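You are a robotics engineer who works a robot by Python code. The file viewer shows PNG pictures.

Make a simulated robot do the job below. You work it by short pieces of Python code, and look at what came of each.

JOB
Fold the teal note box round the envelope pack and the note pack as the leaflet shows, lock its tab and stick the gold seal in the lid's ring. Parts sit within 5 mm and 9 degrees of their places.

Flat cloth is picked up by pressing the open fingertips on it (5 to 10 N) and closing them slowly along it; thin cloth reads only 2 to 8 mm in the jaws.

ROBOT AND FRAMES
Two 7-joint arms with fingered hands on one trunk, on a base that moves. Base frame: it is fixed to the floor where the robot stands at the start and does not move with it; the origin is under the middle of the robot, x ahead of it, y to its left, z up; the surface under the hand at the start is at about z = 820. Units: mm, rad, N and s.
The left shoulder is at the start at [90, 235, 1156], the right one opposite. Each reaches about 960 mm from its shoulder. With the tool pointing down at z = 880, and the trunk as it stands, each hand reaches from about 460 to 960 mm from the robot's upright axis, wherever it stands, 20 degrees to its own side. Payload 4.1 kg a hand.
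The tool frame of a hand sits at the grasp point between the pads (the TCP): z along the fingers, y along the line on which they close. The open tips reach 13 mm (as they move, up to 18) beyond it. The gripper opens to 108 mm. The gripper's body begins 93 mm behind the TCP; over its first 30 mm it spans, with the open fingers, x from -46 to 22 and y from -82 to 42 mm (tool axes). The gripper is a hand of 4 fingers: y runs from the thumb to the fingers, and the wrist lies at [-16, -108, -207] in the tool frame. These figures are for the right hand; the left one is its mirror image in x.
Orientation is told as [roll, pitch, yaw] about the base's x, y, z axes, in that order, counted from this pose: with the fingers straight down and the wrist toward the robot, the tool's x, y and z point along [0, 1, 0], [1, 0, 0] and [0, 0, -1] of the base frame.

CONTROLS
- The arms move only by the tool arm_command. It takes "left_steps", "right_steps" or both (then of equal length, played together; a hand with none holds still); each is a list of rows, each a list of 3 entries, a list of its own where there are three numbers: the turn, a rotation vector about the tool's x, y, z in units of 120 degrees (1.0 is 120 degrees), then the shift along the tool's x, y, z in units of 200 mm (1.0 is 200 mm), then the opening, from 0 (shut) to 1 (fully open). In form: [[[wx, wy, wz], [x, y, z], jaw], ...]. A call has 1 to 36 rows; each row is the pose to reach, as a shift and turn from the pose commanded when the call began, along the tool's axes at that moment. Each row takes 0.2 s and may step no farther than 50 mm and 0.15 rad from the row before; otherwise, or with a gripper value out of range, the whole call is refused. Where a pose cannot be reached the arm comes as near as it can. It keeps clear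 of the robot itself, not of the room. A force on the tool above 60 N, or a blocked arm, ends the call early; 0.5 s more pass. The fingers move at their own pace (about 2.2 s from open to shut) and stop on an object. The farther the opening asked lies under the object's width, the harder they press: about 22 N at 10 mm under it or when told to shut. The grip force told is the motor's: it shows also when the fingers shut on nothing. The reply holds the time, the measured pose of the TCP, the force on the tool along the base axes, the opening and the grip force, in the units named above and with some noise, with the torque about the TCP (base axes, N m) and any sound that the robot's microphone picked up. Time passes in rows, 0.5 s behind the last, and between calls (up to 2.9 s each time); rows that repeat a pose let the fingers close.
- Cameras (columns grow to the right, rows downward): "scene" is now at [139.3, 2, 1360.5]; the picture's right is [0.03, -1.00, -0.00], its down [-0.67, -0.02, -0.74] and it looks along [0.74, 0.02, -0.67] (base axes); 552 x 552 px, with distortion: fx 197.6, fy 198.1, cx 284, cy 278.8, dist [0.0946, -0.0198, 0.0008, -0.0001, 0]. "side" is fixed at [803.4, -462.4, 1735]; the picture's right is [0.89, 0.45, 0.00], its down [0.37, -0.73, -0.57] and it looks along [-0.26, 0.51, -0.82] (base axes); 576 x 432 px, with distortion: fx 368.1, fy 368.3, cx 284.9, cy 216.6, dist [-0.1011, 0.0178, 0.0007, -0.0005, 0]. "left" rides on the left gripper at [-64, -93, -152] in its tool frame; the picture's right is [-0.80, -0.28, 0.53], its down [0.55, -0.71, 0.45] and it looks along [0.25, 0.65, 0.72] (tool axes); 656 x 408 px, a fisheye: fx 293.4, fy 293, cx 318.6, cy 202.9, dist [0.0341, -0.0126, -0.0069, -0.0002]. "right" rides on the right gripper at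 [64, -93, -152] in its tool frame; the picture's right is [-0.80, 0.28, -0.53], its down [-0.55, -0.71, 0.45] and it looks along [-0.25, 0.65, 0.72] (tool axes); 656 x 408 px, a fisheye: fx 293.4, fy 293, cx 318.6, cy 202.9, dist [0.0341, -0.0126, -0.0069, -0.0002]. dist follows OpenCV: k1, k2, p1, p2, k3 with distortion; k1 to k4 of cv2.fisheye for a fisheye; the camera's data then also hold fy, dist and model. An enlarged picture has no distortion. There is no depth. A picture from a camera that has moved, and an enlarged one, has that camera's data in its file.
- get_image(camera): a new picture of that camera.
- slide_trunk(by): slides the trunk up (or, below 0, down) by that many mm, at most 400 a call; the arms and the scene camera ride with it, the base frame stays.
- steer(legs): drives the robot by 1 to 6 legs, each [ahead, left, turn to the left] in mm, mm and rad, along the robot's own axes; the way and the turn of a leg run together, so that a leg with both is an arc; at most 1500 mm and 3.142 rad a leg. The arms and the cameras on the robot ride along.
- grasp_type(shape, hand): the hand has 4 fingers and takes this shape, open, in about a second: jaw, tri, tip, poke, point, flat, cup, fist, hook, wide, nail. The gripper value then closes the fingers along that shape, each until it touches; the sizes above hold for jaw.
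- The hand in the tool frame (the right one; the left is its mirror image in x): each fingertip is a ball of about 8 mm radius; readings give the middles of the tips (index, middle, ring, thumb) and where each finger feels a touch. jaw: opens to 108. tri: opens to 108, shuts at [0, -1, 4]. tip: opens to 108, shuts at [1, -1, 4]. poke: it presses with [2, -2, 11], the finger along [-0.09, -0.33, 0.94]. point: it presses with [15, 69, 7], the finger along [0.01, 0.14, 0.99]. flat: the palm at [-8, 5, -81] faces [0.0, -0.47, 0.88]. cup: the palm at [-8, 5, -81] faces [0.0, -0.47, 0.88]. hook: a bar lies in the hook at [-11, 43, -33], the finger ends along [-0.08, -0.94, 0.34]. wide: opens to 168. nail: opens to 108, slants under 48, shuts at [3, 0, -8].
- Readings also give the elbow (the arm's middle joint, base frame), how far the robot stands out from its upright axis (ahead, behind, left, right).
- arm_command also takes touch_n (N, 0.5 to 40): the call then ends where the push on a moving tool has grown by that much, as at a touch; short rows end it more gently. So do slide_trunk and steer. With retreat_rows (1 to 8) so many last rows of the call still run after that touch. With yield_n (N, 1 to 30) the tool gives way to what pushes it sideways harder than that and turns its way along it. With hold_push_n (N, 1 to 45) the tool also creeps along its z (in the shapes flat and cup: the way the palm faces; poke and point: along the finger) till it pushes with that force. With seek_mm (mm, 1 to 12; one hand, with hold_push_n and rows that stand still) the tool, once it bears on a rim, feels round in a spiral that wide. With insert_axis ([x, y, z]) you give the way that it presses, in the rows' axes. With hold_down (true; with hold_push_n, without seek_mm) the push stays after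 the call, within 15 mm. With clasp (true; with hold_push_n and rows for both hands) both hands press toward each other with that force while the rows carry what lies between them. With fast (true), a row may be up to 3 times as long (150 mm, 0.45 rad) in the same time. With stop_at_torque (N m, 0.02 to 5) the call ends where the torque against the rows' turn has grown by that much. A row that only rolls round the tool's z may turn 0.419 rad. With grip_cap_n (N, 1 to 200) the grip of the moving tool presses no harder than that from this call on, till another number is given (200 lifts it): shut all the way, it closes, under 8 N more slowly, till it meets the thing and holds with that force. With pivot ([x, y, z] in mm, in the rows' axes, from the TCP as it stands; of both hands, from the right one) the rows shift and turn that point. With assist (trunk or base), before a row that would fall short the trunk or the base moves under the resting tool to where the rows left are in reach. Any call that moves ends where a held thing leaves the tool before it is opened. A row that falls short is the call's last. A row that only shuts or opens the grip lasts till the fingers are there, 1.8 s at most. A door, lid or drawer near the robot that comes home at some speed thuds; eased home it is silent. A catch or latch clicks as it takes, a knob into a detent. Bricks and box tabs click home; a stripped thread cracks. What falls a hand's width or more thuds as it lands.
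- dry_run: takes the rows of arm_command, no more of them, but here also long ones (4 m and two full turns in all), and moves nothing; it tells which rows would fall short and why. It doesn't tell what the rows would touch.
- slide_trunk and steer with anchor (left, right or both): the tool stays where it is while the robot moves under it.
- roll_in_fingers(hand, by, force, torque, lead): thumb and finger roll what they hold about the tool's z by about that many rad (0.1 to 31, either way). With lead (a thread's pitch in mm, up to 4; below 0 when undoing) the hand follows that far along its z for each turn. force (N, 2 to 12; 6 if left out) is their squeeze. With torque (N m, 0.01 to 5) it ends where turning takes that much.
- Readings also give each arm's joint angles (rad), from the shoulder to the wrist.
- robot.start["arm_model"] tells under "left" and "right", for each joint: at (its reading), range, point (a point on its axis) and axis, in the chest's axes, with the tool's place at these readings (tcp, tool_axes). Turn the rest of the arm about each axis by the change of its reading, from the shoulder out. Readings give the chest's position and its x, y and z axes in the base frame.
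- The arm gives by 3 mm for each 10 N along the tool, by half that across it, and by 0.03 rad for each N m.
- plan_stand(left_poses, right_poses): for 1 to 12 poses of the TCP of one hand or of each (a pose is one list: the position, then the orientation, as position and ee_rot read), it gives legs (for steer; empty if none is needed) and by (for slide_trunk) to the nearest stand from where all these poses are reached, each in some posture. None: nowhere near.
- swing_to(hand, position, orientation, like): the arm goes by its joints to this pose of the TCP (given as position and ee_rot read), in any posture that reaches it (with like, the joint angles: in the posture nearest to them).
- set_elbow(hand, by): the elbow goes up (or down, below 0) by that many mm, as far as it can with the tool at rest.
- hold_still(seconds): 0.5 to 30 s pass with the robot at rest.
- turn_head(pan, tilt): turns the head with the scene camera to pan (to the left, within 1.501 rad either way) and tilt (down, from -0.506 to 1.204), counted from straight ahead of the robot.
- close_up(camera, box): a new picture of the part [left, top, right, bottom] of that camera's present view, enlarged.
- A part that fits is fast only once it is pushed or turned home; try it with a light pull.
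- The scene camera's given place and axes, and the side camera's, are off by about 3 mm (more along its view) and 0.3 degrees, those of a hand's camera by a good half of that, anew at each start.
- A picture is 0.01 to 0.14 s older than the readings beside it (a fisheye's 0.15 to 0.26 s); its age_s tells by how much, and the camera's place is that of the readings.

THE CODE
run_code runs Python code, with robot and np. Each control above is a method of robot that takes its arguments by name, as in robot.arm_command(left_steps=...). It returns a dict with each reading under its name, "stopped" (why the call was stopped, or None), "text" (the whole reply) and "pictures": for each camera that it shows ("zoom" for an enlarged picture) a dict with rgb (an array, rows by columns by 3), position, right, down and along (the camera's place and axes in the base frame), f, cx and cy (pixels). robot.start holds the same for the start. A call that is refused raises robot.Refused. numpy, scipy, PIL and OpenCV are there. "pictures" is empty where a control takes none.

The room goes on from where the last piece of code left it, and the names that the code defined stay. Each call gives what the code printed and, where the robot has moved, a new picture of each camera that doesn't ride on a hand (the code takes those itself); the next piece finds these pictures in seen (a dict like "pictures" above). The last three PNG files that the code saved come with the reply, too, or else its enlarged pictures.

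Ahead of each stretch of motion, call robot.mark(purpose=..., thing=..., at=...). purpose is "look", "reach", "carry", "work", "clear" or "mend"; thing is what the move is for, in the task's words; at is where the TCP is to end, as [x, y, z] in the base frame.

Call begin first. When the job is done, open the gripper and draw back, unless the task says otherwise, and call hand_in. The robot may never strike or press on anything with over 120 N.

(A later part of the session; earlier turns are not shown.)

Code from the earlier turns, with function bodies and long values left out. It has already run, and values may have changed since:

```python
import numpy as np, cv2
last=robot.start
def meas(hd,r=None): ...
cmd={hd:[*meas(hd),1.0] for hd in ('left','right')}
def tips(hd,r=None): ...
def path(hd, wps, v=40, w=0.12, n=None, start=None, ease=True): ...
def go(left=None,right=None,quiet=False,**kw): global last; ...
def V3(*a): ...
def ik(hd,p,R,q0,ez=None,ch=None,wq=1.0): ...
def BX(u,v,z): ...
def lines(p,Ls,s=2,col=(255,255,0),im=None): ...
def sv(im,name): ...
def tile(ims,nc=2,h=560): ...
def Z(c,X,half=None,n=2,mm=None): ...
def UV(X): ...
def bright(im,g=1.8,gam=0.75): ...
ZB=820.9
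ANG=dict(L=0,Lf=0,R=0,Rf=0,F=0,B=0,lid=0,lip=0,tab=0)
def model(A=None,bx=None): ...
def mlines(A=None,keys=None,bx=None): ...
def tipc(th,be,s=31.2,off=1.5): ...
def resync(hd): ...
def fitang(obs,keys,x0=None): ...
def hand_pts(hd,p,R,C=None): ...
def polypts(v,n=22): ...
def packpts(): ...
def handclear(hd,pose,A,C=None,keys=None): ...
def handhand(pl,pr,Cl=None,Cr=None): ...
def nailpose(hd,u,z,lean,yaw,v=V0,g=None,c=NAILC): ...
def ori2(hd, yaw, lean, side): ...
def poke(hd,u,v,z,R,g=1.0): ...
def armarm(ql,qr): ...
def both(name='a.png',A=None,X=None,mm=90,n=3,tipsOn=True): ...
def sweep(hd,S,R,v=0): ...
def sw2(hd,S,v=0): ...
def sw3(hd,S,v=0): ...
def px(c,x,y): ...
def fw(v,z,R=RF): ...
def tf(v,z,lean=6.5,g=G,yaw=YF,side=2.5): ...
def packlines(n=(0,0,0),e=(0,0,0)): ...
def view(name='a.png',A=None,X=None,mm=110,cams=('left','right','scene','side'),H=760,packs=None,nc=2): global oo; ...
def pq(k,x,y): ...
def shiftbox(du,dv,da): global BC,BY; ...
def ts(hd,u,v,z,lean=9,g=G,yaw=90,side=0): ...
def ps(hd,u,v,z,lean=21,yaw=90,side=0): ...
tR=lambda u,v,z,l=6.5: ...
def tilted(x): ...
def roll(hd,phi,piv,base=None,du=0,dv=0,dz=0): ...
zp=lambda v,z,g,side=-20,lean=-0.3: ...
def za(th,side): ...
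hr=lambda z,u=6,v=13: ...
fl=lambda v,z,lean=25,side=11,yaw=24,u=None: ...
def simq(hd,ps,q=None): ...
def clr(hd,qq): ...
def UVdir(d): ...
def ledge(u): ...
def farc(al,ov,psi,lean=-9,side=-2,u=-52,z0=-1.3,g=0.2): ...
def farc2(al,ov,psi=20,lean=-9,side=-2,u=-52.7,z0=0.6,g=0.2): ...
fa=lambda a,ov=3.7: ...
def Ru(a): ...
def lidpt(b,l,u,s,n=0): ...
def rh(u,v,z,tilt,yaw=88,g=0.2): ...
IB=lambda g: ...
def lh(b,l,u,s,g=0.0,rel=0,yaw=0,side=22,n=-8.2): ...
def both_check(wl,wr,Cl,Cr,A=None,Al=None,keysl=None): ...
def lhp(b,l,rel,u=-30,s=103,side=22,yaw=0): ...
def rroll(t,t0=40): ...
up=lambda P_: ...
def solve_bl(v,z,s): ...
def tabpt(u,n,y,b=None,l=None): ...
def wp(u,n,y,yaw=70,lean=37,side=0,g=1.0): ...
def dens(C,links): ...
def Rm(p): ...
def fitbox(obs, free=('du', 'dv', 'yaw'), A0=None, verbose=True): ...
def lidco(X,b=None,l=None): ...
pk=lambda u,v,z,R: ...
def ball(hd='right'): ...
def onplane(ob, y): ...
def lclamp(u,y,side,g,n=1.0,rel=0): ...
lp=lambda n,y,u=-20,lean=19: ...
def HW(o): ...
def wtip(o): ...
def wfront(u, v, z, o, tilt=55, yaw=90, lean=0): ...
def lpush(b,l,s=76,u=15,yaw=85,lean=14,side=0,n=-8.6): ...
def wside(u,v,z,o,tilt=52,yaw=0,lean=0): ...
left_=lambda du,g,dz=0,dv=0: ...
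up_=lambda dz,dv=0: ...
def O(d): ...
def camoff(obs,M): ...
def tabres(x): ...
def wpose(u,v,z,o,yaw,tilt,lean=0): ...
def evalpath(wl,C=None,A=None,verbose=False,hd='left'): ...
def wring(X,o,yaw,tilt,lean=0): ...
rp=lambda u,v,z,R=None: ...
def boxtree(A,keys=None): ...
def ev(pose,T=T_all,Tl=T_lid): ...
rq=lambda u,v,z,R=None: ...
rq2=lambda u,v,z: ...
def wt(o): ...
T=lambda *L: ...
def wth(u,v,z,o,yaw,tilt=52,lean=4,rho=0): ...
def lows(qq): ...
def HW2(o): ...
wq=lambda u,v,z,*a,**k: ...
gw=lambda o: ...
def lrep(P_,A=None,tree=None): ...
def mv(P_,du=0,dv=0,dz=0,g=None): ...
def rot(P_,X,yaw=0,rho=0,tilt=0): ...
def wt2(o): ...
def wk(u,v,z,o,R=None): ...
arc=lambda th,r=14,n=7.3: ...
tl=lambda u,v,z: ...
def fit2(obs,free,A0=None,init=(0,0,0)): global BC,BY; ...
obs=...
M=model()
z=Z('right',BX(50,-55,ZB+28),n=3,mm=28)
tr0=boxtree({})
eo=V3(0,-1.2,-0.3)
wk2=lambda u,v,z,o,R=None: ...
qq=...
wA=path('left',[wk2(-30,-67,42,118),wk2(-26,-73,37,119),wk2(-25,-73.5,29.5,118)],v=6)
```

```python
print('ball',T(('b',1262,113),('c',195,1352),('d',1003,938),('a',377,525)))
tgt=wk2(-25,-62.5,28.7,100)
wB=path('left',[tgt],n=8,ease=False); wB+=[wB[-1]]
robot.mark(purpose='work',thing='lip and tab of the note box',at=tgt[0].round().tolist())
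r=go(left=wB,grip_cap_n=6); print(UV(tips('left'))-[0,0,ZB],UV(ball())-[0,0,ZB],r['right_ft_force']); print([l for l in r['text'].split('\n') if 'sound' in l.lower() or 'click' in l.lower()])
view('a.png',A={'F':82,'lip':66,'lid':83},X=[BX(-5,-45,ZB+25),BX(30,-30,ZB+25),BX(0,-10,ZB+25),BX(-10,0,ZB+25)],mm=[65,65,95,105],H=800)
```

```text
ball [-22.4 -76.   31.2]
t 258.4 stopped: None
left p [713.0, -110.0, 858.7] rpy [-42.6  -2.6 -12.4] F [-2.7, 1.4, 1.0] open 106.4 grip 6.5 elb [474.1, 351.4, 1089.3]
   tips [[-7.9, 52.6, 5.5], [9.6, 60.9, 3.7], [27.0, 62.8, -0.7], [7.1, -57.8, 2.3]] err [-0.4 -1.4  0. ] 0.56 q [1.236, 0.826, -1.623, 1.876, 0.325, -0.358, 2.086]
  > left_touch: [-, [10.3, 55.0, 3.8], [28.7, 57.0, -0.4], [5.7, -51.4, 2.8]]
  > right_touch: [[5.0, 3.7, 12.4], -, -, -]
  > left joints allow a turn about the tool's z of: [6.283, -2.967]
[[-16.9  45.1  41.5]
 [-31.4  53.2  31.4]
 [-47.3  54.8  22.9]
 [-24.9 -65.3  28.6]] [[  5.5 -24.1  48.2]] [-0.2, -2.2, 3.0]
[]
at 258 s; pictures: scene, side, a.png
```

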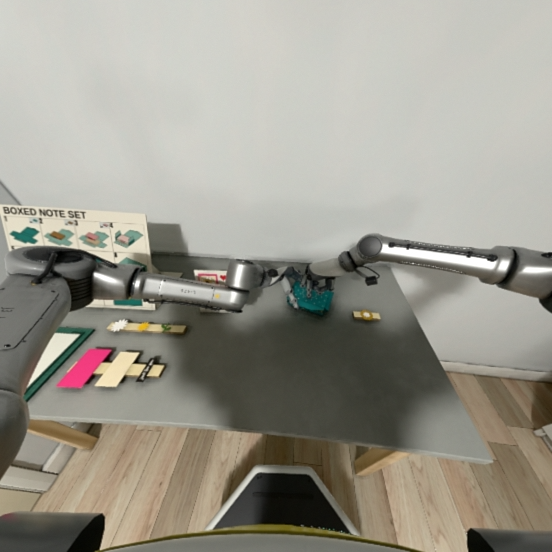

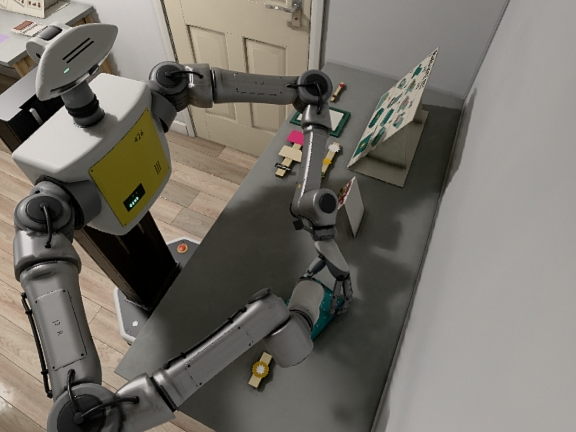

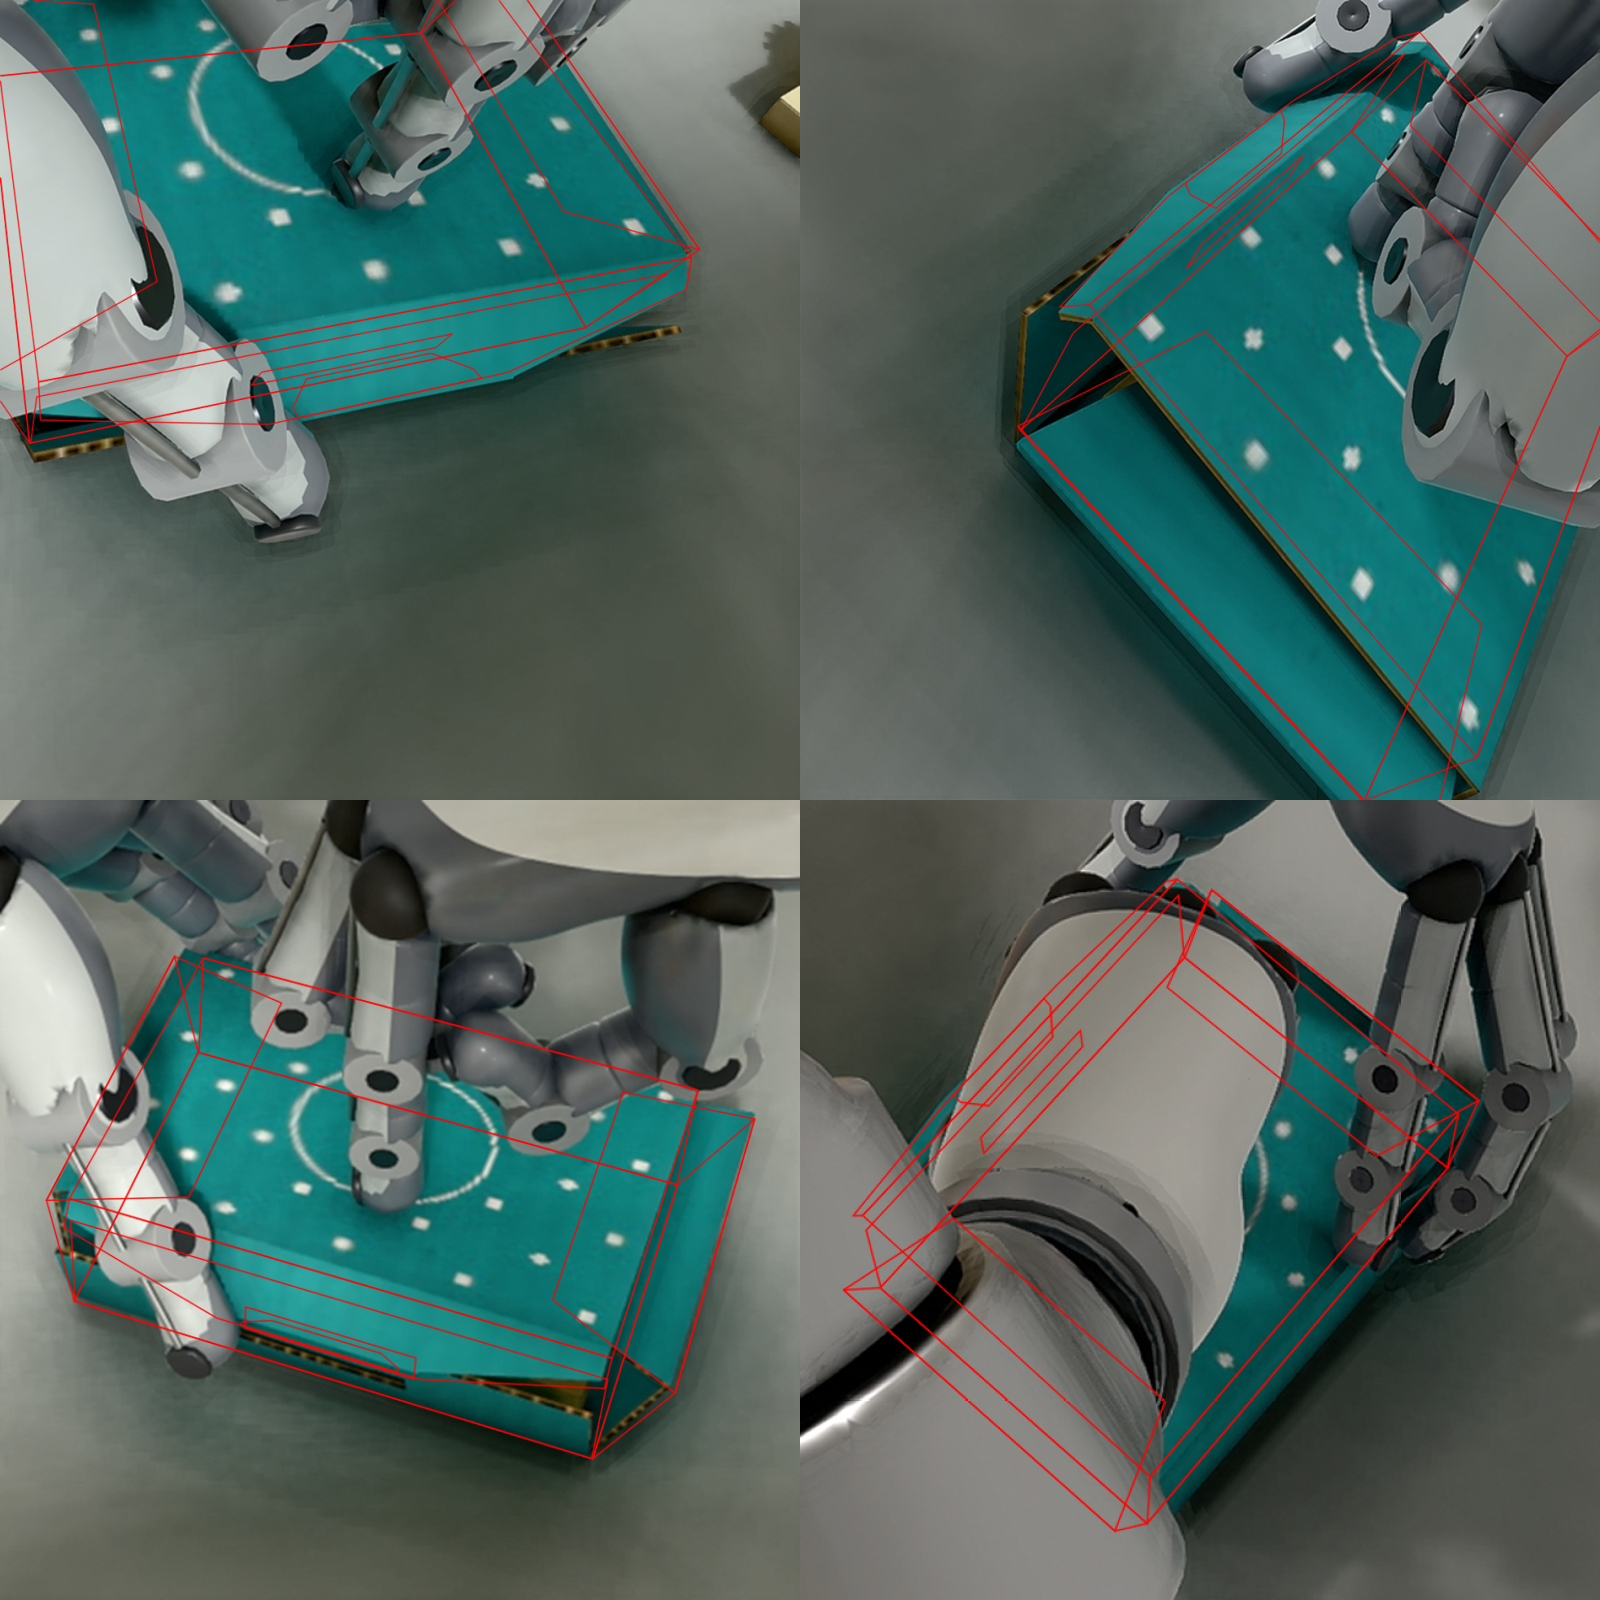

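```python
obs=O({'a':[('lid',2,686,252),('lip',4,686,289),('lip',3,513,377),('F',2,680,328),('F',1,34,459),('R',1,697,251)],
 'b':[('R',1,1017,441),('lid',2,1091,319),('lip',4,1060,316),('lip',3,1169,194),('lid',3,1478,792),('F',2,1022,312),('lid',1,1421,40)],
 'c':[('R',1,678,1392),('R',2,754,1117),('base',1,592,1459),('F',2,591,1415),('F',1,55,1252),('L',2,184,949),('lip',4,602,1378),('lid',2,611,1343),('L',1,55,1192),('slot',3,405,1387)],
 'd':[('L',1,1221,893)]})
ANG.update(F=63,lid=85,lip=50)
fit2(obs,('du','dv','yaw','B','lid','lip','F','R','L'))
M=model(); print({k:(UV(M[k])-[0,0,ZB]).round(1).tolist() for k in ('F','lid','lip','tab')})
print(UV(ball())-[0,0,ZB], '\n',UV(tips('left'))-[0,0,ZB])
view('a.png',X=[BX(10,-55,ZB+25),BX(40,-55,ZB+28),BX(5,-55,ZB+25),BX(-10,0,ZB+25)],mm=[40,35,42,105],H=800,A={'tab':87.5})
z=Z('scene',BX(5,-55,ZB+25),n=6,mm=45); sv(bright(z['rgb'],1.5,0.8),'b.png')
```

```text
[ 714.23 -135.15  820.86] -15.1
{'du': 0.3, 'dv': 1.8, 'yaw': -0.6, 'B': 91.5, 'lid': 84.8, 'lip': 54.9, 'F': 63.5, 'R': 62.9, 'L': 77.4} [0.7 0.8 1.  1.2 1.1 1.2 1.  0.9 1.1 0.5 2.8 2.2 1.4 0.3 1.6 1.1 1.  0.4 0.5 1.5 2.2 0.7 1.1 1.3]
[ 715.9  -135.91  820.86] -15.68
{'F': [[-62.0, -45.0, 0.0], [-62.0, -59.9, 29.9], [62.0, -59.9, 29.9], [62.0, -45.0, 0.0]], 'lid': [[-62.0, 44.1, 34.6], [-62.0, -50.0, 40.7], [62.0, -50.0, 40.7], [62.0, 44.1, 34.6]], 'lip': [[-62.0, -50.0, 40.7], [-62.0, -54.5, 35.1], [-23.5, -60.9, 27.1], [23.5, -60.9, 27.1], [62.0, -54.5, 35.1], [62.0, -50.0, 40.7]], 'tab': [[-18.0, -60.9, 27.1], [-18.0, -58.9, 25.4], [-12.8, -54.2, 21.2], [12.8, -54.2, 21.2], [18.0, -58.9, 25.4], [18.0, -60.9, 27.1]]}
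[[  5.5 -25.8  48.2]] 
 [[-17.7  43.2  41.5]
 [-32.2  51.1  31.4]
 [-48.1  52.5  22.9]
 [-24.5 -67.3  28.6]]
at 258 s; pictures: a.png, b.png
```

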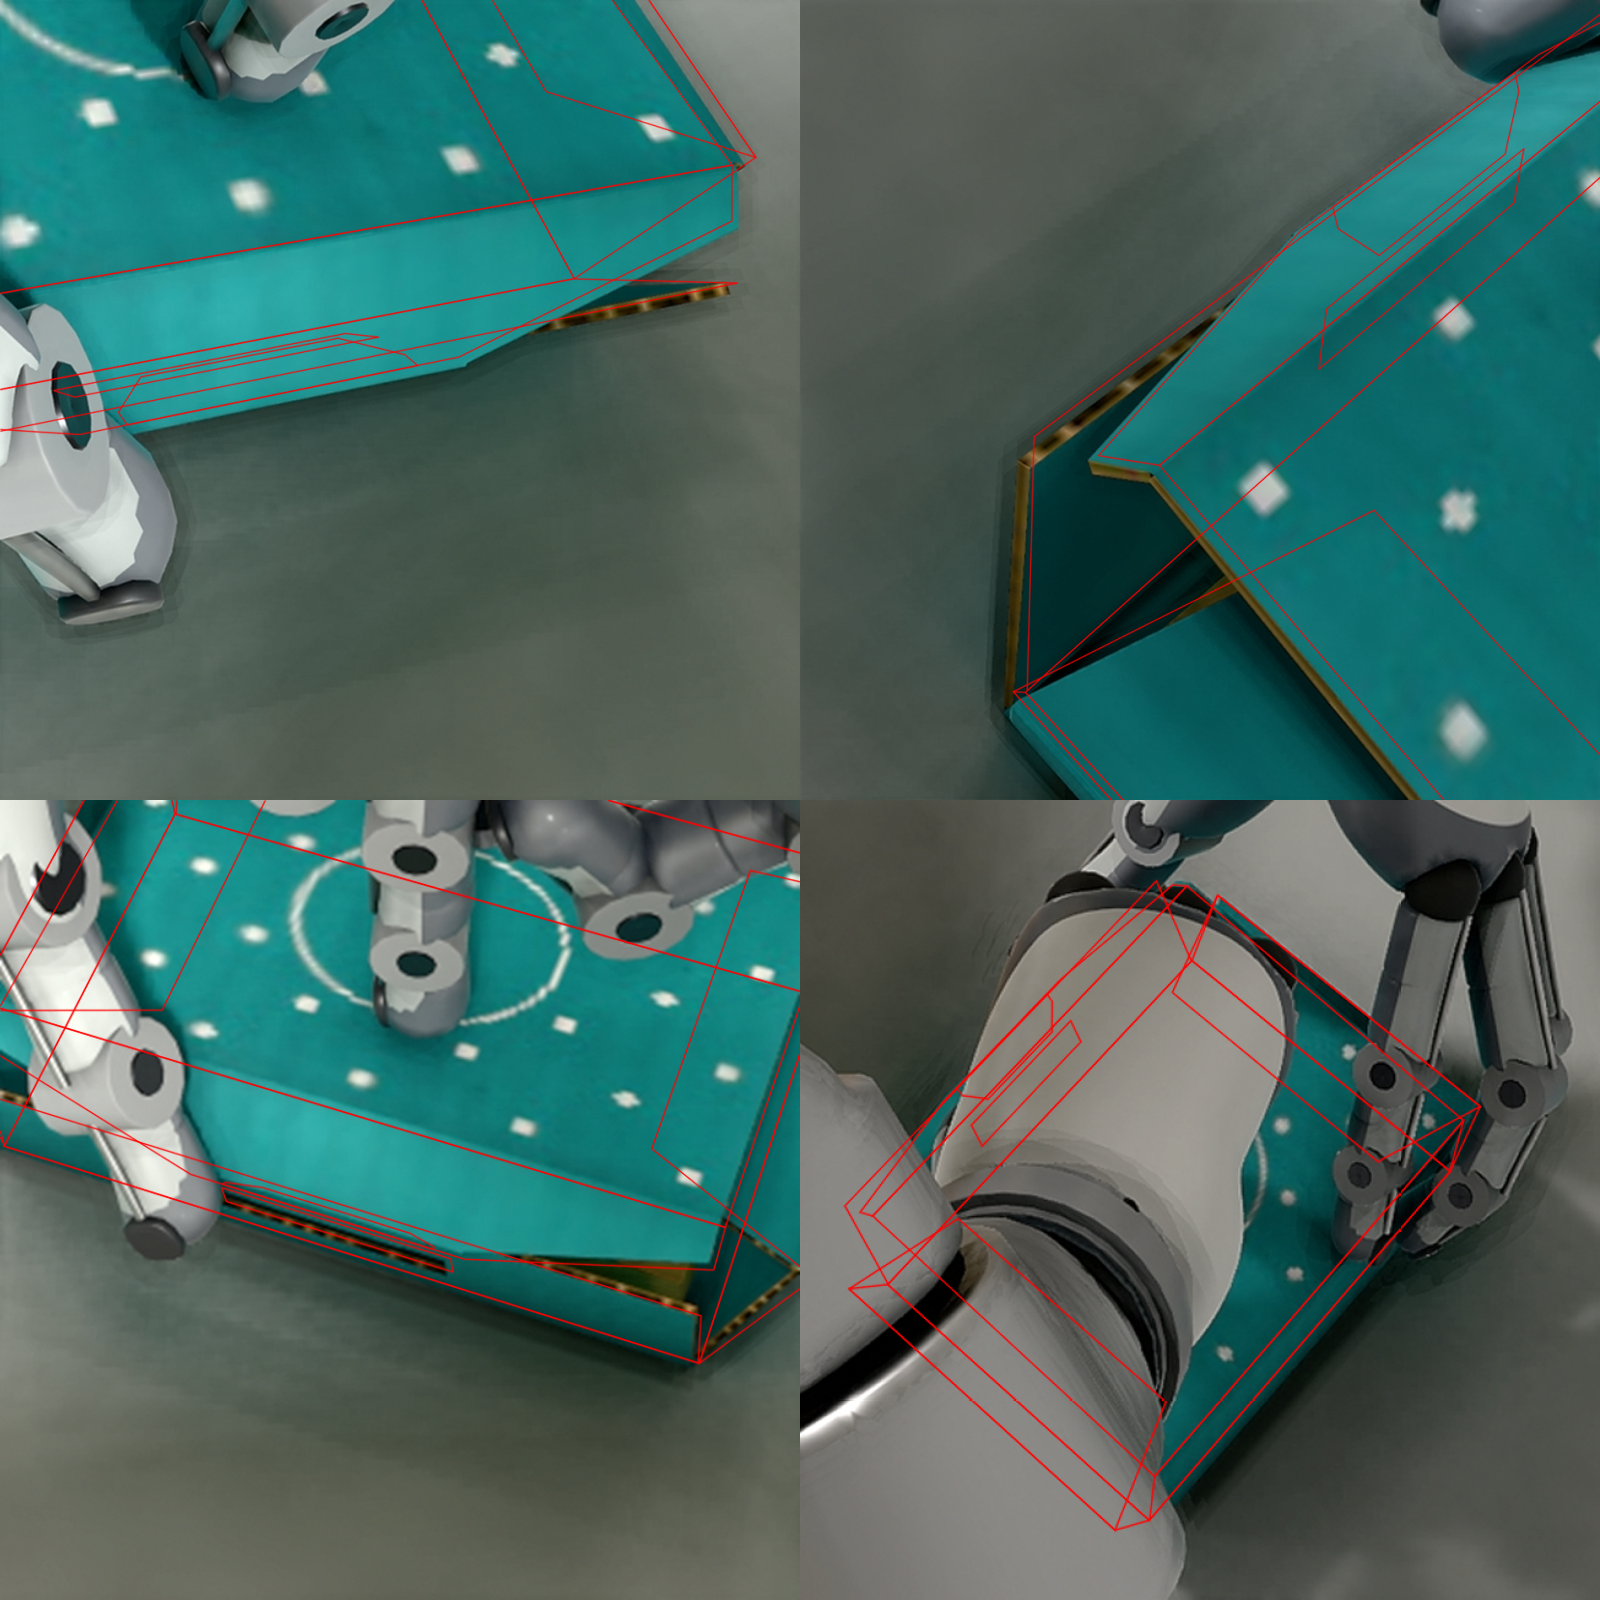

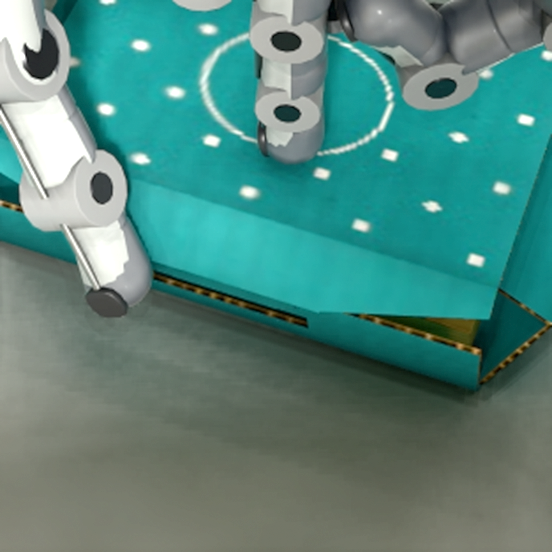

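```python
wr=path('right',[mv(cmd['right'],0,0,3.5)],n=4); wr+=[wr[-1]]*2
wl=path('left',[mv(cmd['left'],0,0,1.5)],n=4); wl+=[wl[-1]]*2
robot.mark(purpose='work',thing='lip and tab of the note box',at=wl[-1][0].round().tolist())
r=go(left=wl,right=wr,grip_cap_n=6); print(UV(tips('left'))-[0,0,ZB],UV(ball())-[0,0,ZB])
view('a.png',A={'F':80,'lip':70,'lid':83},X=[BX(-5,-45,ZB+25),BX(35,-40,ZB+25),BX(0,-20,ZB+25),BX(-10,0,ZB+25)],mm=[65,50,85,105],H=800)
```

```text
t 260.1 stopped: None
left p [713.8, -109.4, 860.0] rpy [-42.6  -2.6 -12.2] F [-0.5, -0.1, -0.8] open 105.8 grip 6.0 elb [474.6, 349.1, 1091.9]
   tips [[-8.9, 55.1, 6.1], [10.1, 61.2, 4.7], [27.0, 62.8, -0.7], [6.8, -56.2, 3.8]] err [ 0.4 -0.8 -0.2] 0.43 q [1.237, 0.827, -1.621, 1.881, 0.325, -0.361, 2.087]
right p [692.4, -135.9, 873.7] rpy [ -0.2 -14.2  95.1] F [-0.3, -0.1, 0.6] open 0.1 grip 0.0 elb [517.8, -557.0, 1123.7]
   tips [[1.8, 0.3, 2.7], [-9.7, -4.5, -51.5], [-26.9, -8.2, -60.0], [5.8, -3.7, -44.4]] err [-1.6 -0.5  0. ] 0.36 q [1.215, 1.014, -1.241, 1.883, 2.032, -0.71, -0.749]
  > left_mean force: [-0.26, 0.18, -1.11]
  > left_touch: [-, [9.6, 55.0, 4.9], [28.6, 55.8, -0.3], [6.2, -48.6, 2.3]]
  > right_mean force: [0.07, 0.56, 1.58]
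  > right_touch: [[5.1, 4.4, 12.3], -, -, -]
  > left joints allow a turn about the tool's z of: [6.283, -2.793]
  > right joints allow a turn about the tool's z of: [0.175, -2.793]
[[-17.6  46.3  43.1]
 [-32.9  52.   31.6]
 [-49.1  53.   24.2]
 [-24.  -65.   29.2]] [[  6.3 -24.9  50.2]]
at 260 s; pictures: scene, side, a.png
```

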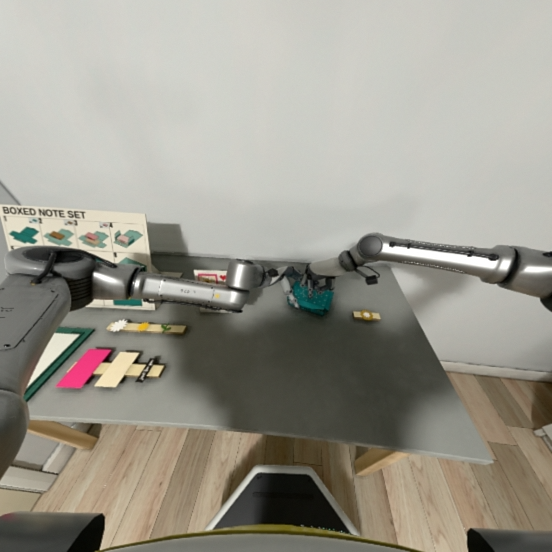

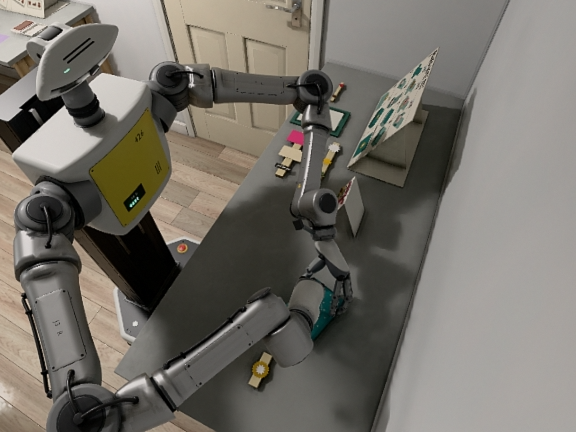

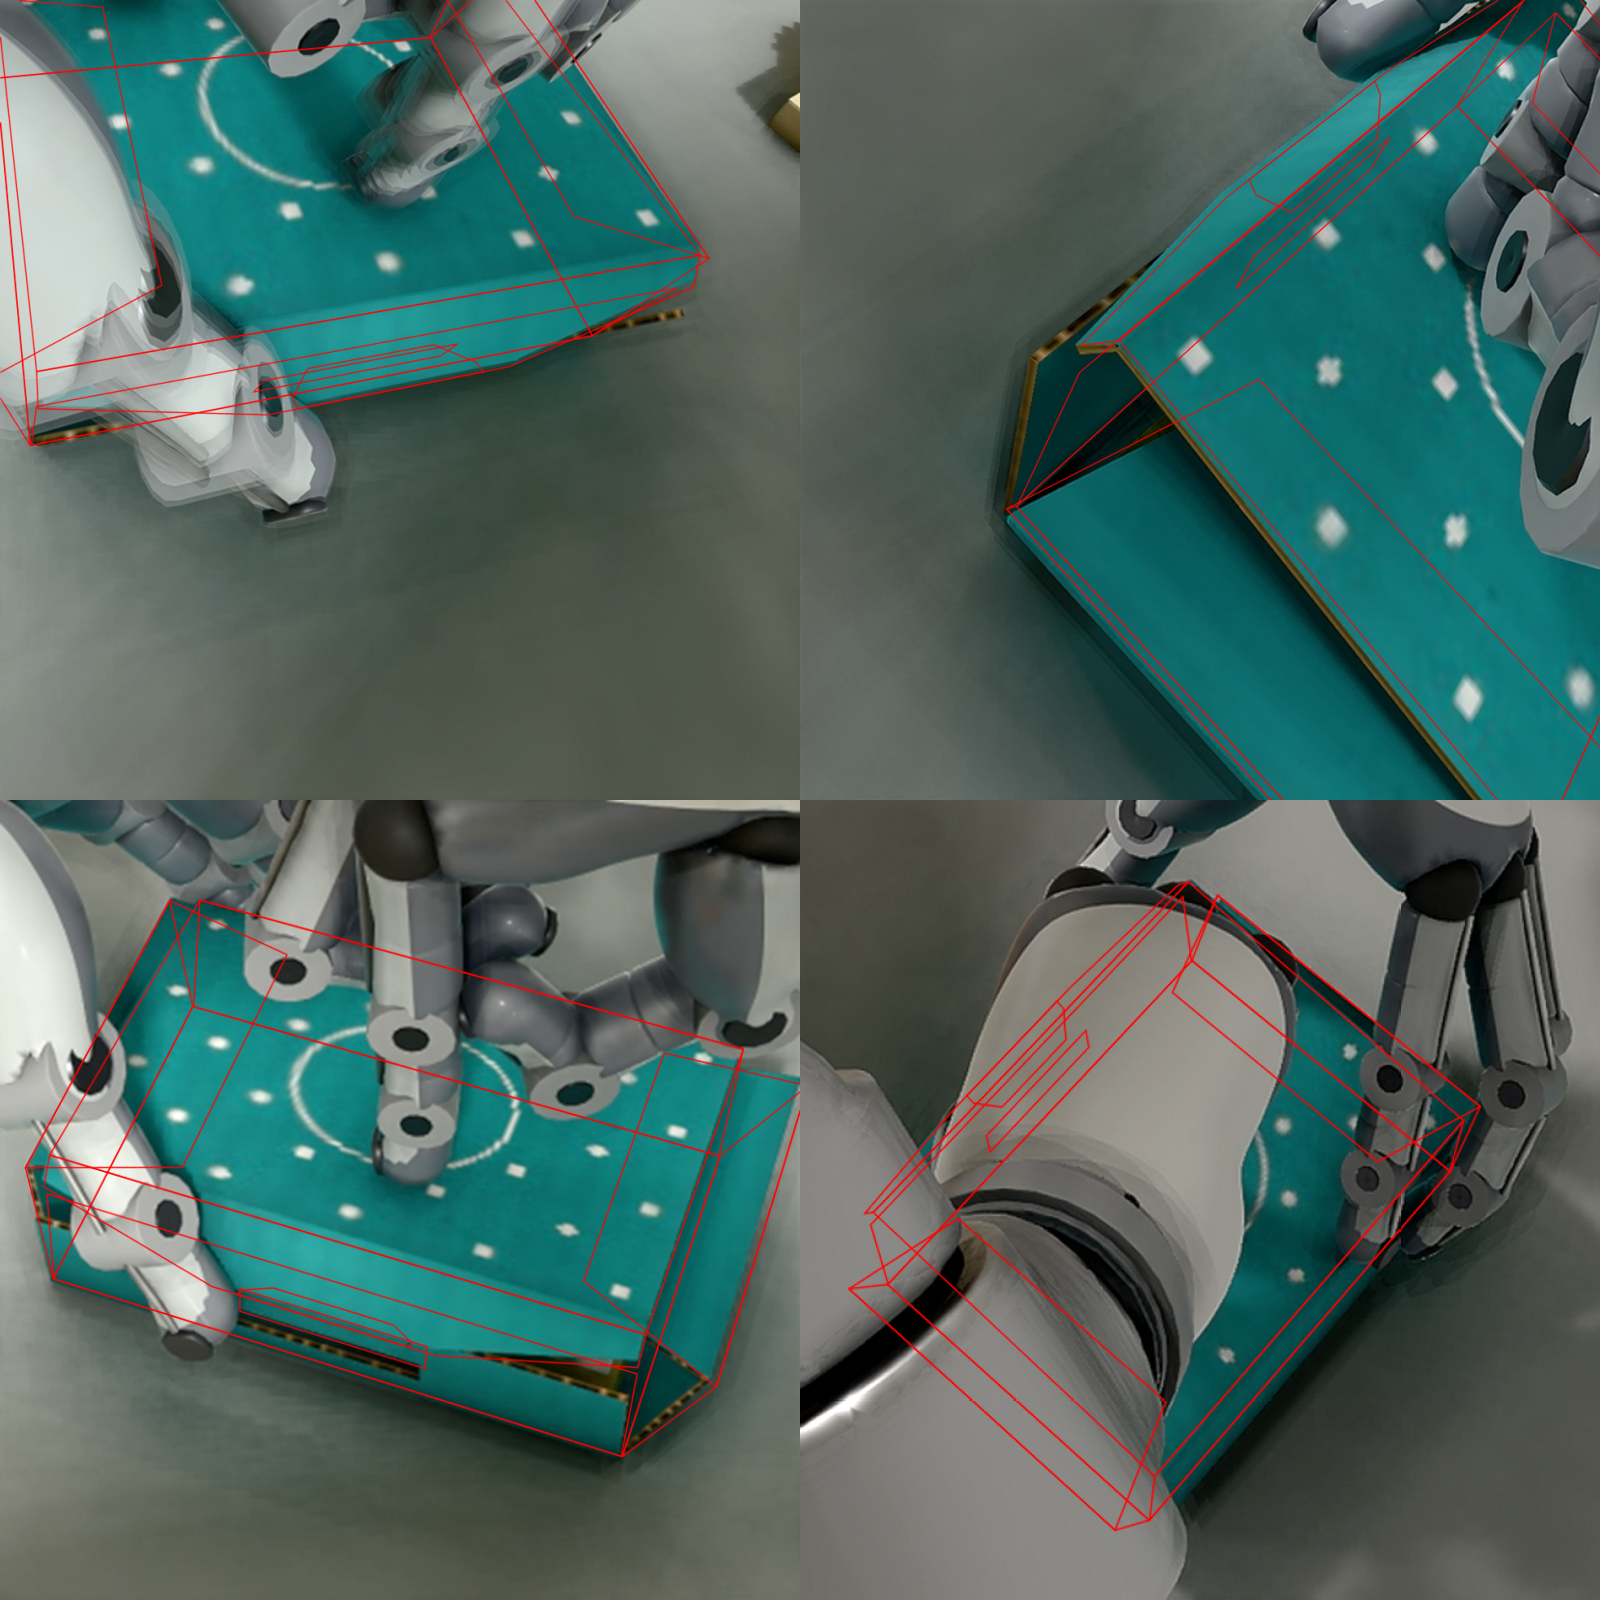

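```python
wr=path('right',[mv(cmd['right'],0,0,3.2)],n=3); wr+=[wr[-1]]*3
wl=path('left',[mv(cmd['left'],0,0,2,g=101.5/168)],n=3); wl=[(p,R,100/168) for p,R,g in wl]; wl+=[wl[-1]]*3
robot.mark(purpose='work',thing='lip and tab of the note box',at=wl[-1][0].round().tolist())
r=go(left=wl,right=wr,grip_cap_n=6); print(UV(tips('left'))-[0,0,ZB],UV(ball())-[0,0,ZB])
view('a.png',A={'F':76,'lip':78,'lid':81},X=[BX(-5,-45,ZB+25),BX(35,-40,ZB+25),BX(0,-30,ZB+25),BX(-10,0,ZB+25)],mm=[65,50,75,105],H=800)
```

```text
t 262.1 stopped: None
left p [714.5, -110.4, 860.3] rpy [-42.6  -2.6 -12.2] F [0.5, -0.6, -1.0] open 101.4 grip 5.3 elb [474.0, 347.9, 1091.5]
   tips [[-8.9, 55.1, 6.1], [9.5, 59.7, 5.4], [26.7, 61.0, -0.1], [6.3, -55.1, 3.2]] err [ 1.1 -1.8 -1.9] 0.43 q [1.241, 0.829, -1.621, 1.881, 0.328, -0.361, 2.087]
right p [692.4, -134.8, 878.2] rpy [ -0.2 -14.2  95.1] F [0.0, 0.6, 0.4] open 0.1 grip 0.0 elb [517.0, -558.4, 1126.2]
   tips [[2.5, -0.4, 3.4], [-9.7, -4.5, -51.5], [-26.9, -8.2, -60.0], [5.8, -3.7, -44.4]] err [-1.6  0.6  1.3] 0.36 q [1.218, 1.016, -1.237, 1.883, 2.033, -0.714, -0.747]
  > left_mean force: [0.06, -0.17, -0.77]
  > left_touch: [-, [10.4, 54.0, 4.4], [26.3, 54.9, -0.3], [5.4, -48.4, 2.4]]
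  > right_mean force: [0.09, 0.03, 0.12]
  > right_touch: [[4.9, 4.0, 12.5], -, -, -]
  > left joints allow a turn about the tool's z of: [6.283, -2.793]
  > right joints allow a turn about the tool's z of: [0.175, -2.793]
[[-16.9  47.3  43.4]
 [-31.1  51.6  31.7]
 [-47.6  52.2  24.2]
 [-23.3 -63.   30.3]] [[  5.2 -25.2  54.7]]
at 262 s; pictures: scene, side, a.png
```

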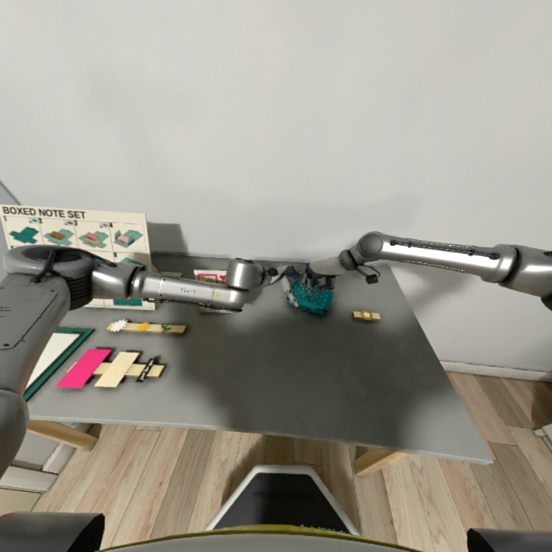

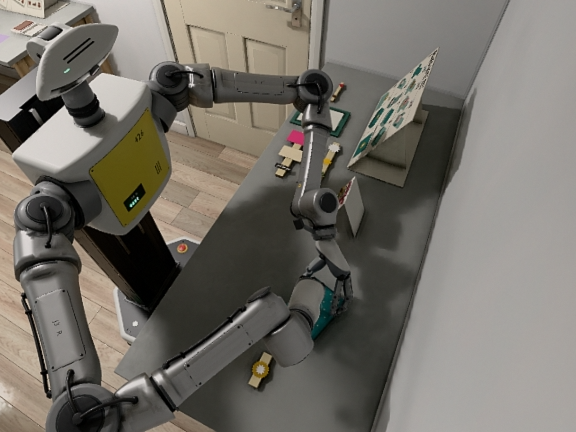

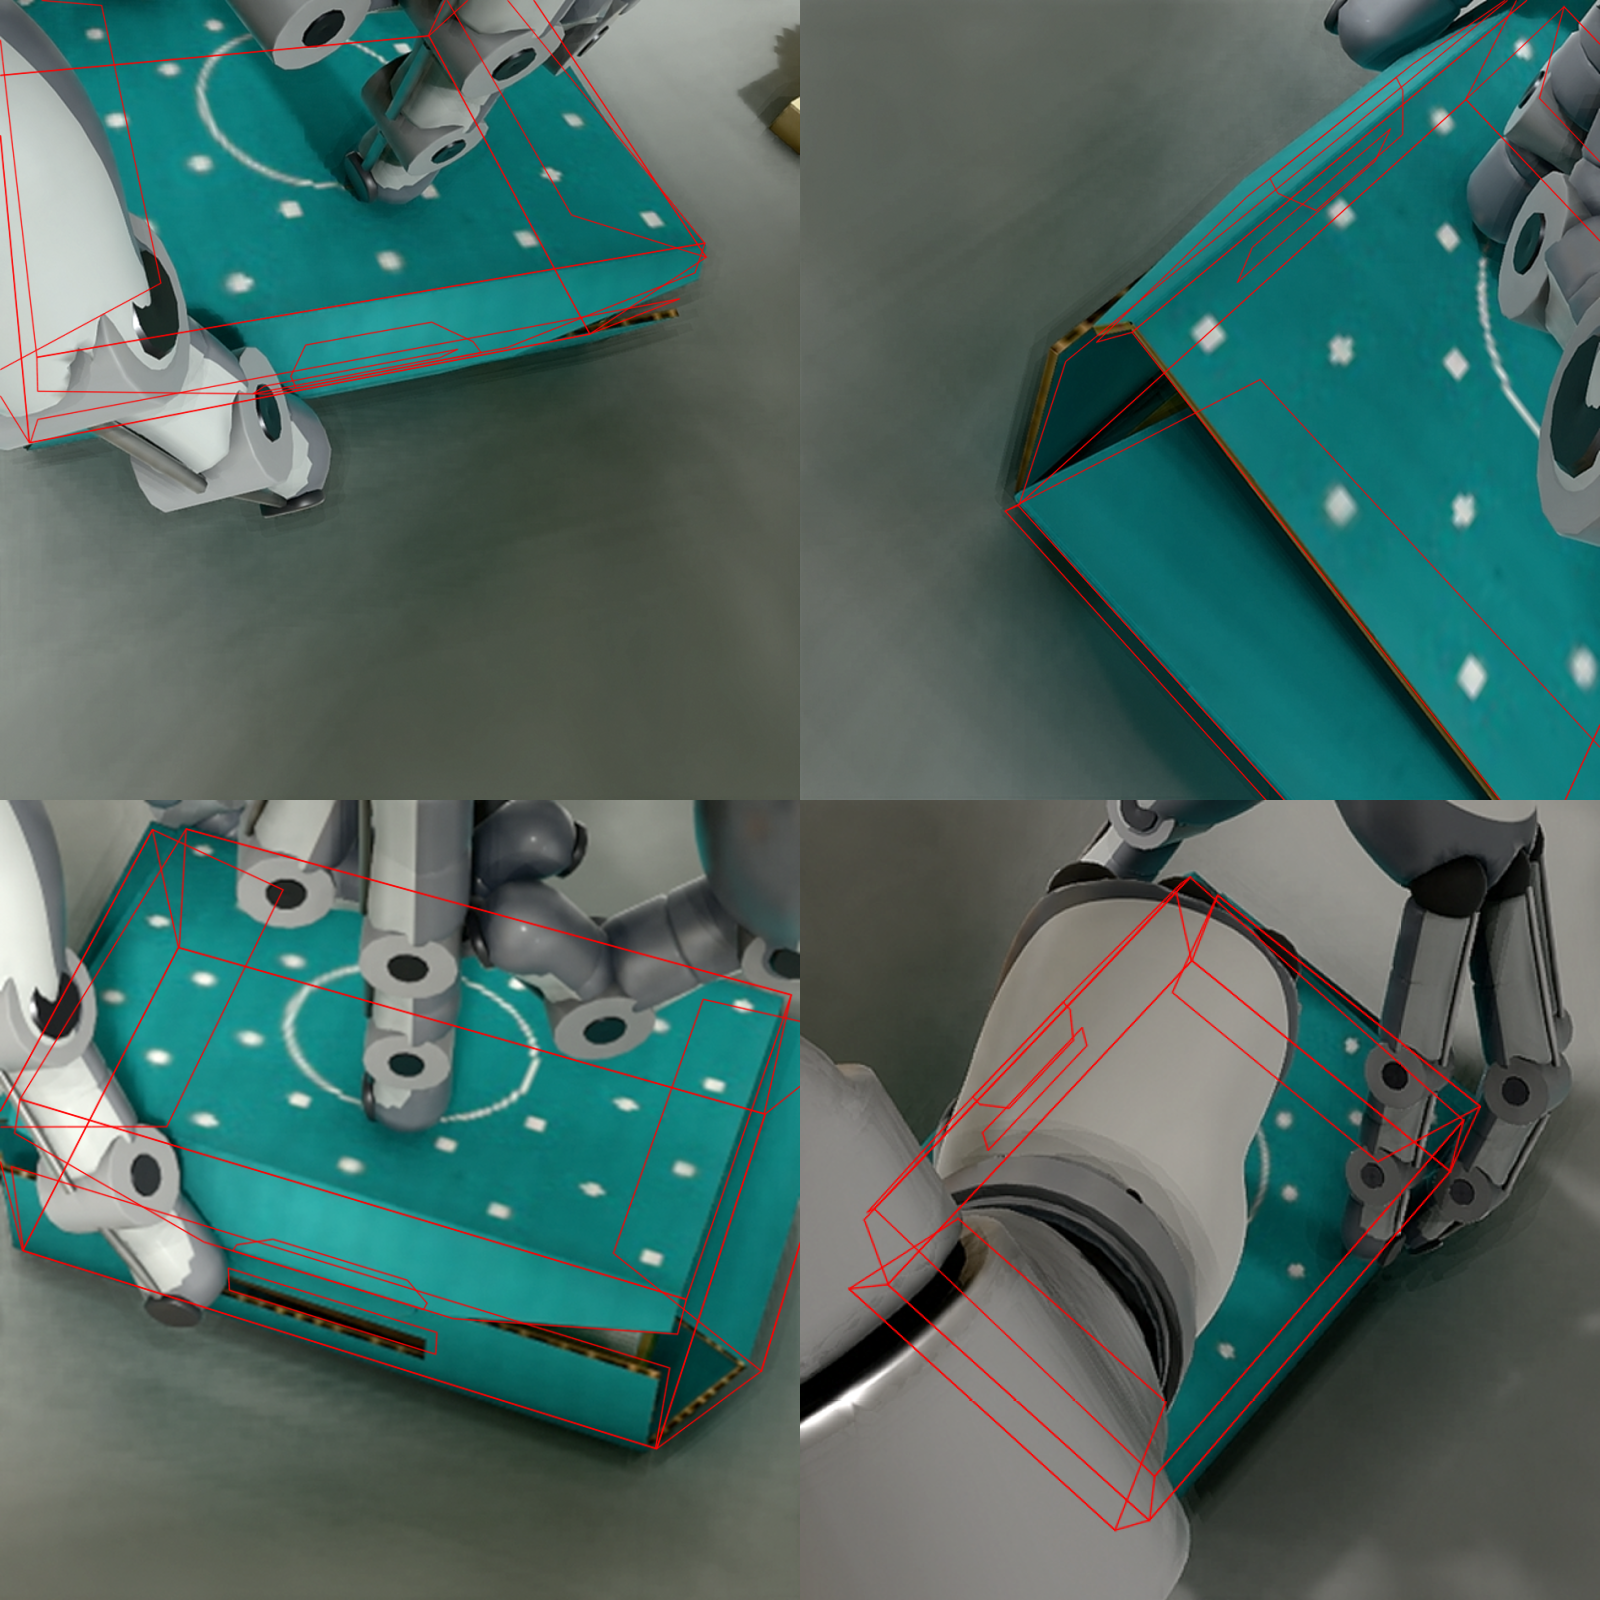

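```python
obs=O({'a':[('lid',2,703,251),('lip',4,699,278),('F',2,678,313)],
 'b':[('R',1,1015,496),('lid',2,1131,325),('lip',4,1095,330),('lip',3,1234,184),('F',2,1053,350)],
 'c':[('R',1,746,1364),('base',1,648,1446),('F',2,659,1375),('L',2,148,823),('lip',4,672,1333),('lid',2,680,1298),('slot',3,426,1360),('slot',2,426,1340),('lip',3,447,1318),('lid',0,178,828)],
 'd':[('L',1,1215,895),('lid',1,1192,872)]})
ANG.update(F=73,lid=82,lip=72)
fit2(obs,('du','dv','yaw','B','lid','lip','F','R'))
M=model(); print({k:(UV(M[k])-[0,0,ZB]).round(1).tolist() for k in ('F','lid','lip','tab')})
print(UV(ball())-[0,0,ZB], '\n',UV(tips('left'))-[0,0,ZB])
z=Z('scene',BX(8,-55,ZB+25),n=8,mm=32); im=bright(z['rgb'],1.7,0.8); sv(tile([im,lines({**z,'rgb':im},mlines(),1,(255,0,0))],2,900),'b.png')
z=Z('left',BX(5,-55,ZB+25),n=4,mm=32); im=bright(z['rgb'],1.7,0.8); z2=Z('right',BX(35,-50,ZB+30),n=4,mm=32); sv(tile([im,bright(z2['rgb'],2.2,0.7)],2,900),'c.png')
```

```text
[ 715.9  -135.91  820.86] -15.68
{'du': -0.9, 'dv': -0.2, 'yaw': 0.0, 'B': 92.3, 'lid': 80.1, 'lip': 73.8, 'F': 72.1, 'R': 65.4} [0.9 0.7 0.5 0.6 0.4 0.2 1.4 0.7 0.6 0.6 0.6 1.2 0.5 0.3 0.8 0.7 0.8 0.5 1.3 0.6]
[ 715.93 -134.97  820.86] -15.67
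{'F': [[-62.0, -45.0, 0.0], [-62.0, -55.3, 31.8], [62.0, -55.3, 31.8], [62.0, -45.0, 0.0]], 'lid': [[-62.0, 43.6, 34.6], [-62.0, -49.9, 47.0], [62.0, -49.9, 47.0], [62.0, 43.6, 34.6]], 'lip': [[-62.0, -49.9, 47.0], [-62.0, -52.7, 40.5], [-23.5, -56.9, 31.1], [23.5, -56.9, 31.1], [62.0, -52.7, 40.5], [62.0, -49.9, 47.0]], 'tab': [[-18.0, -56.9, 31.1], [-18.0, -54.5, 29.9], [-12.8, -48.9, 27.2], [12.8, -48.9, 27.2], [18.0, -54.5, 29.9], [18.0, -56.9, 31.1]]}
[[  6.1 -25.   54.7]] 
 [[-15.9  47.5  43.4]
 [-30.2  51.8  31.7]
 [-46.7  52.4  24.2]
 [-22.4 -62.8  30.3]]
at 262 s; pictures: b.png, c.png
```

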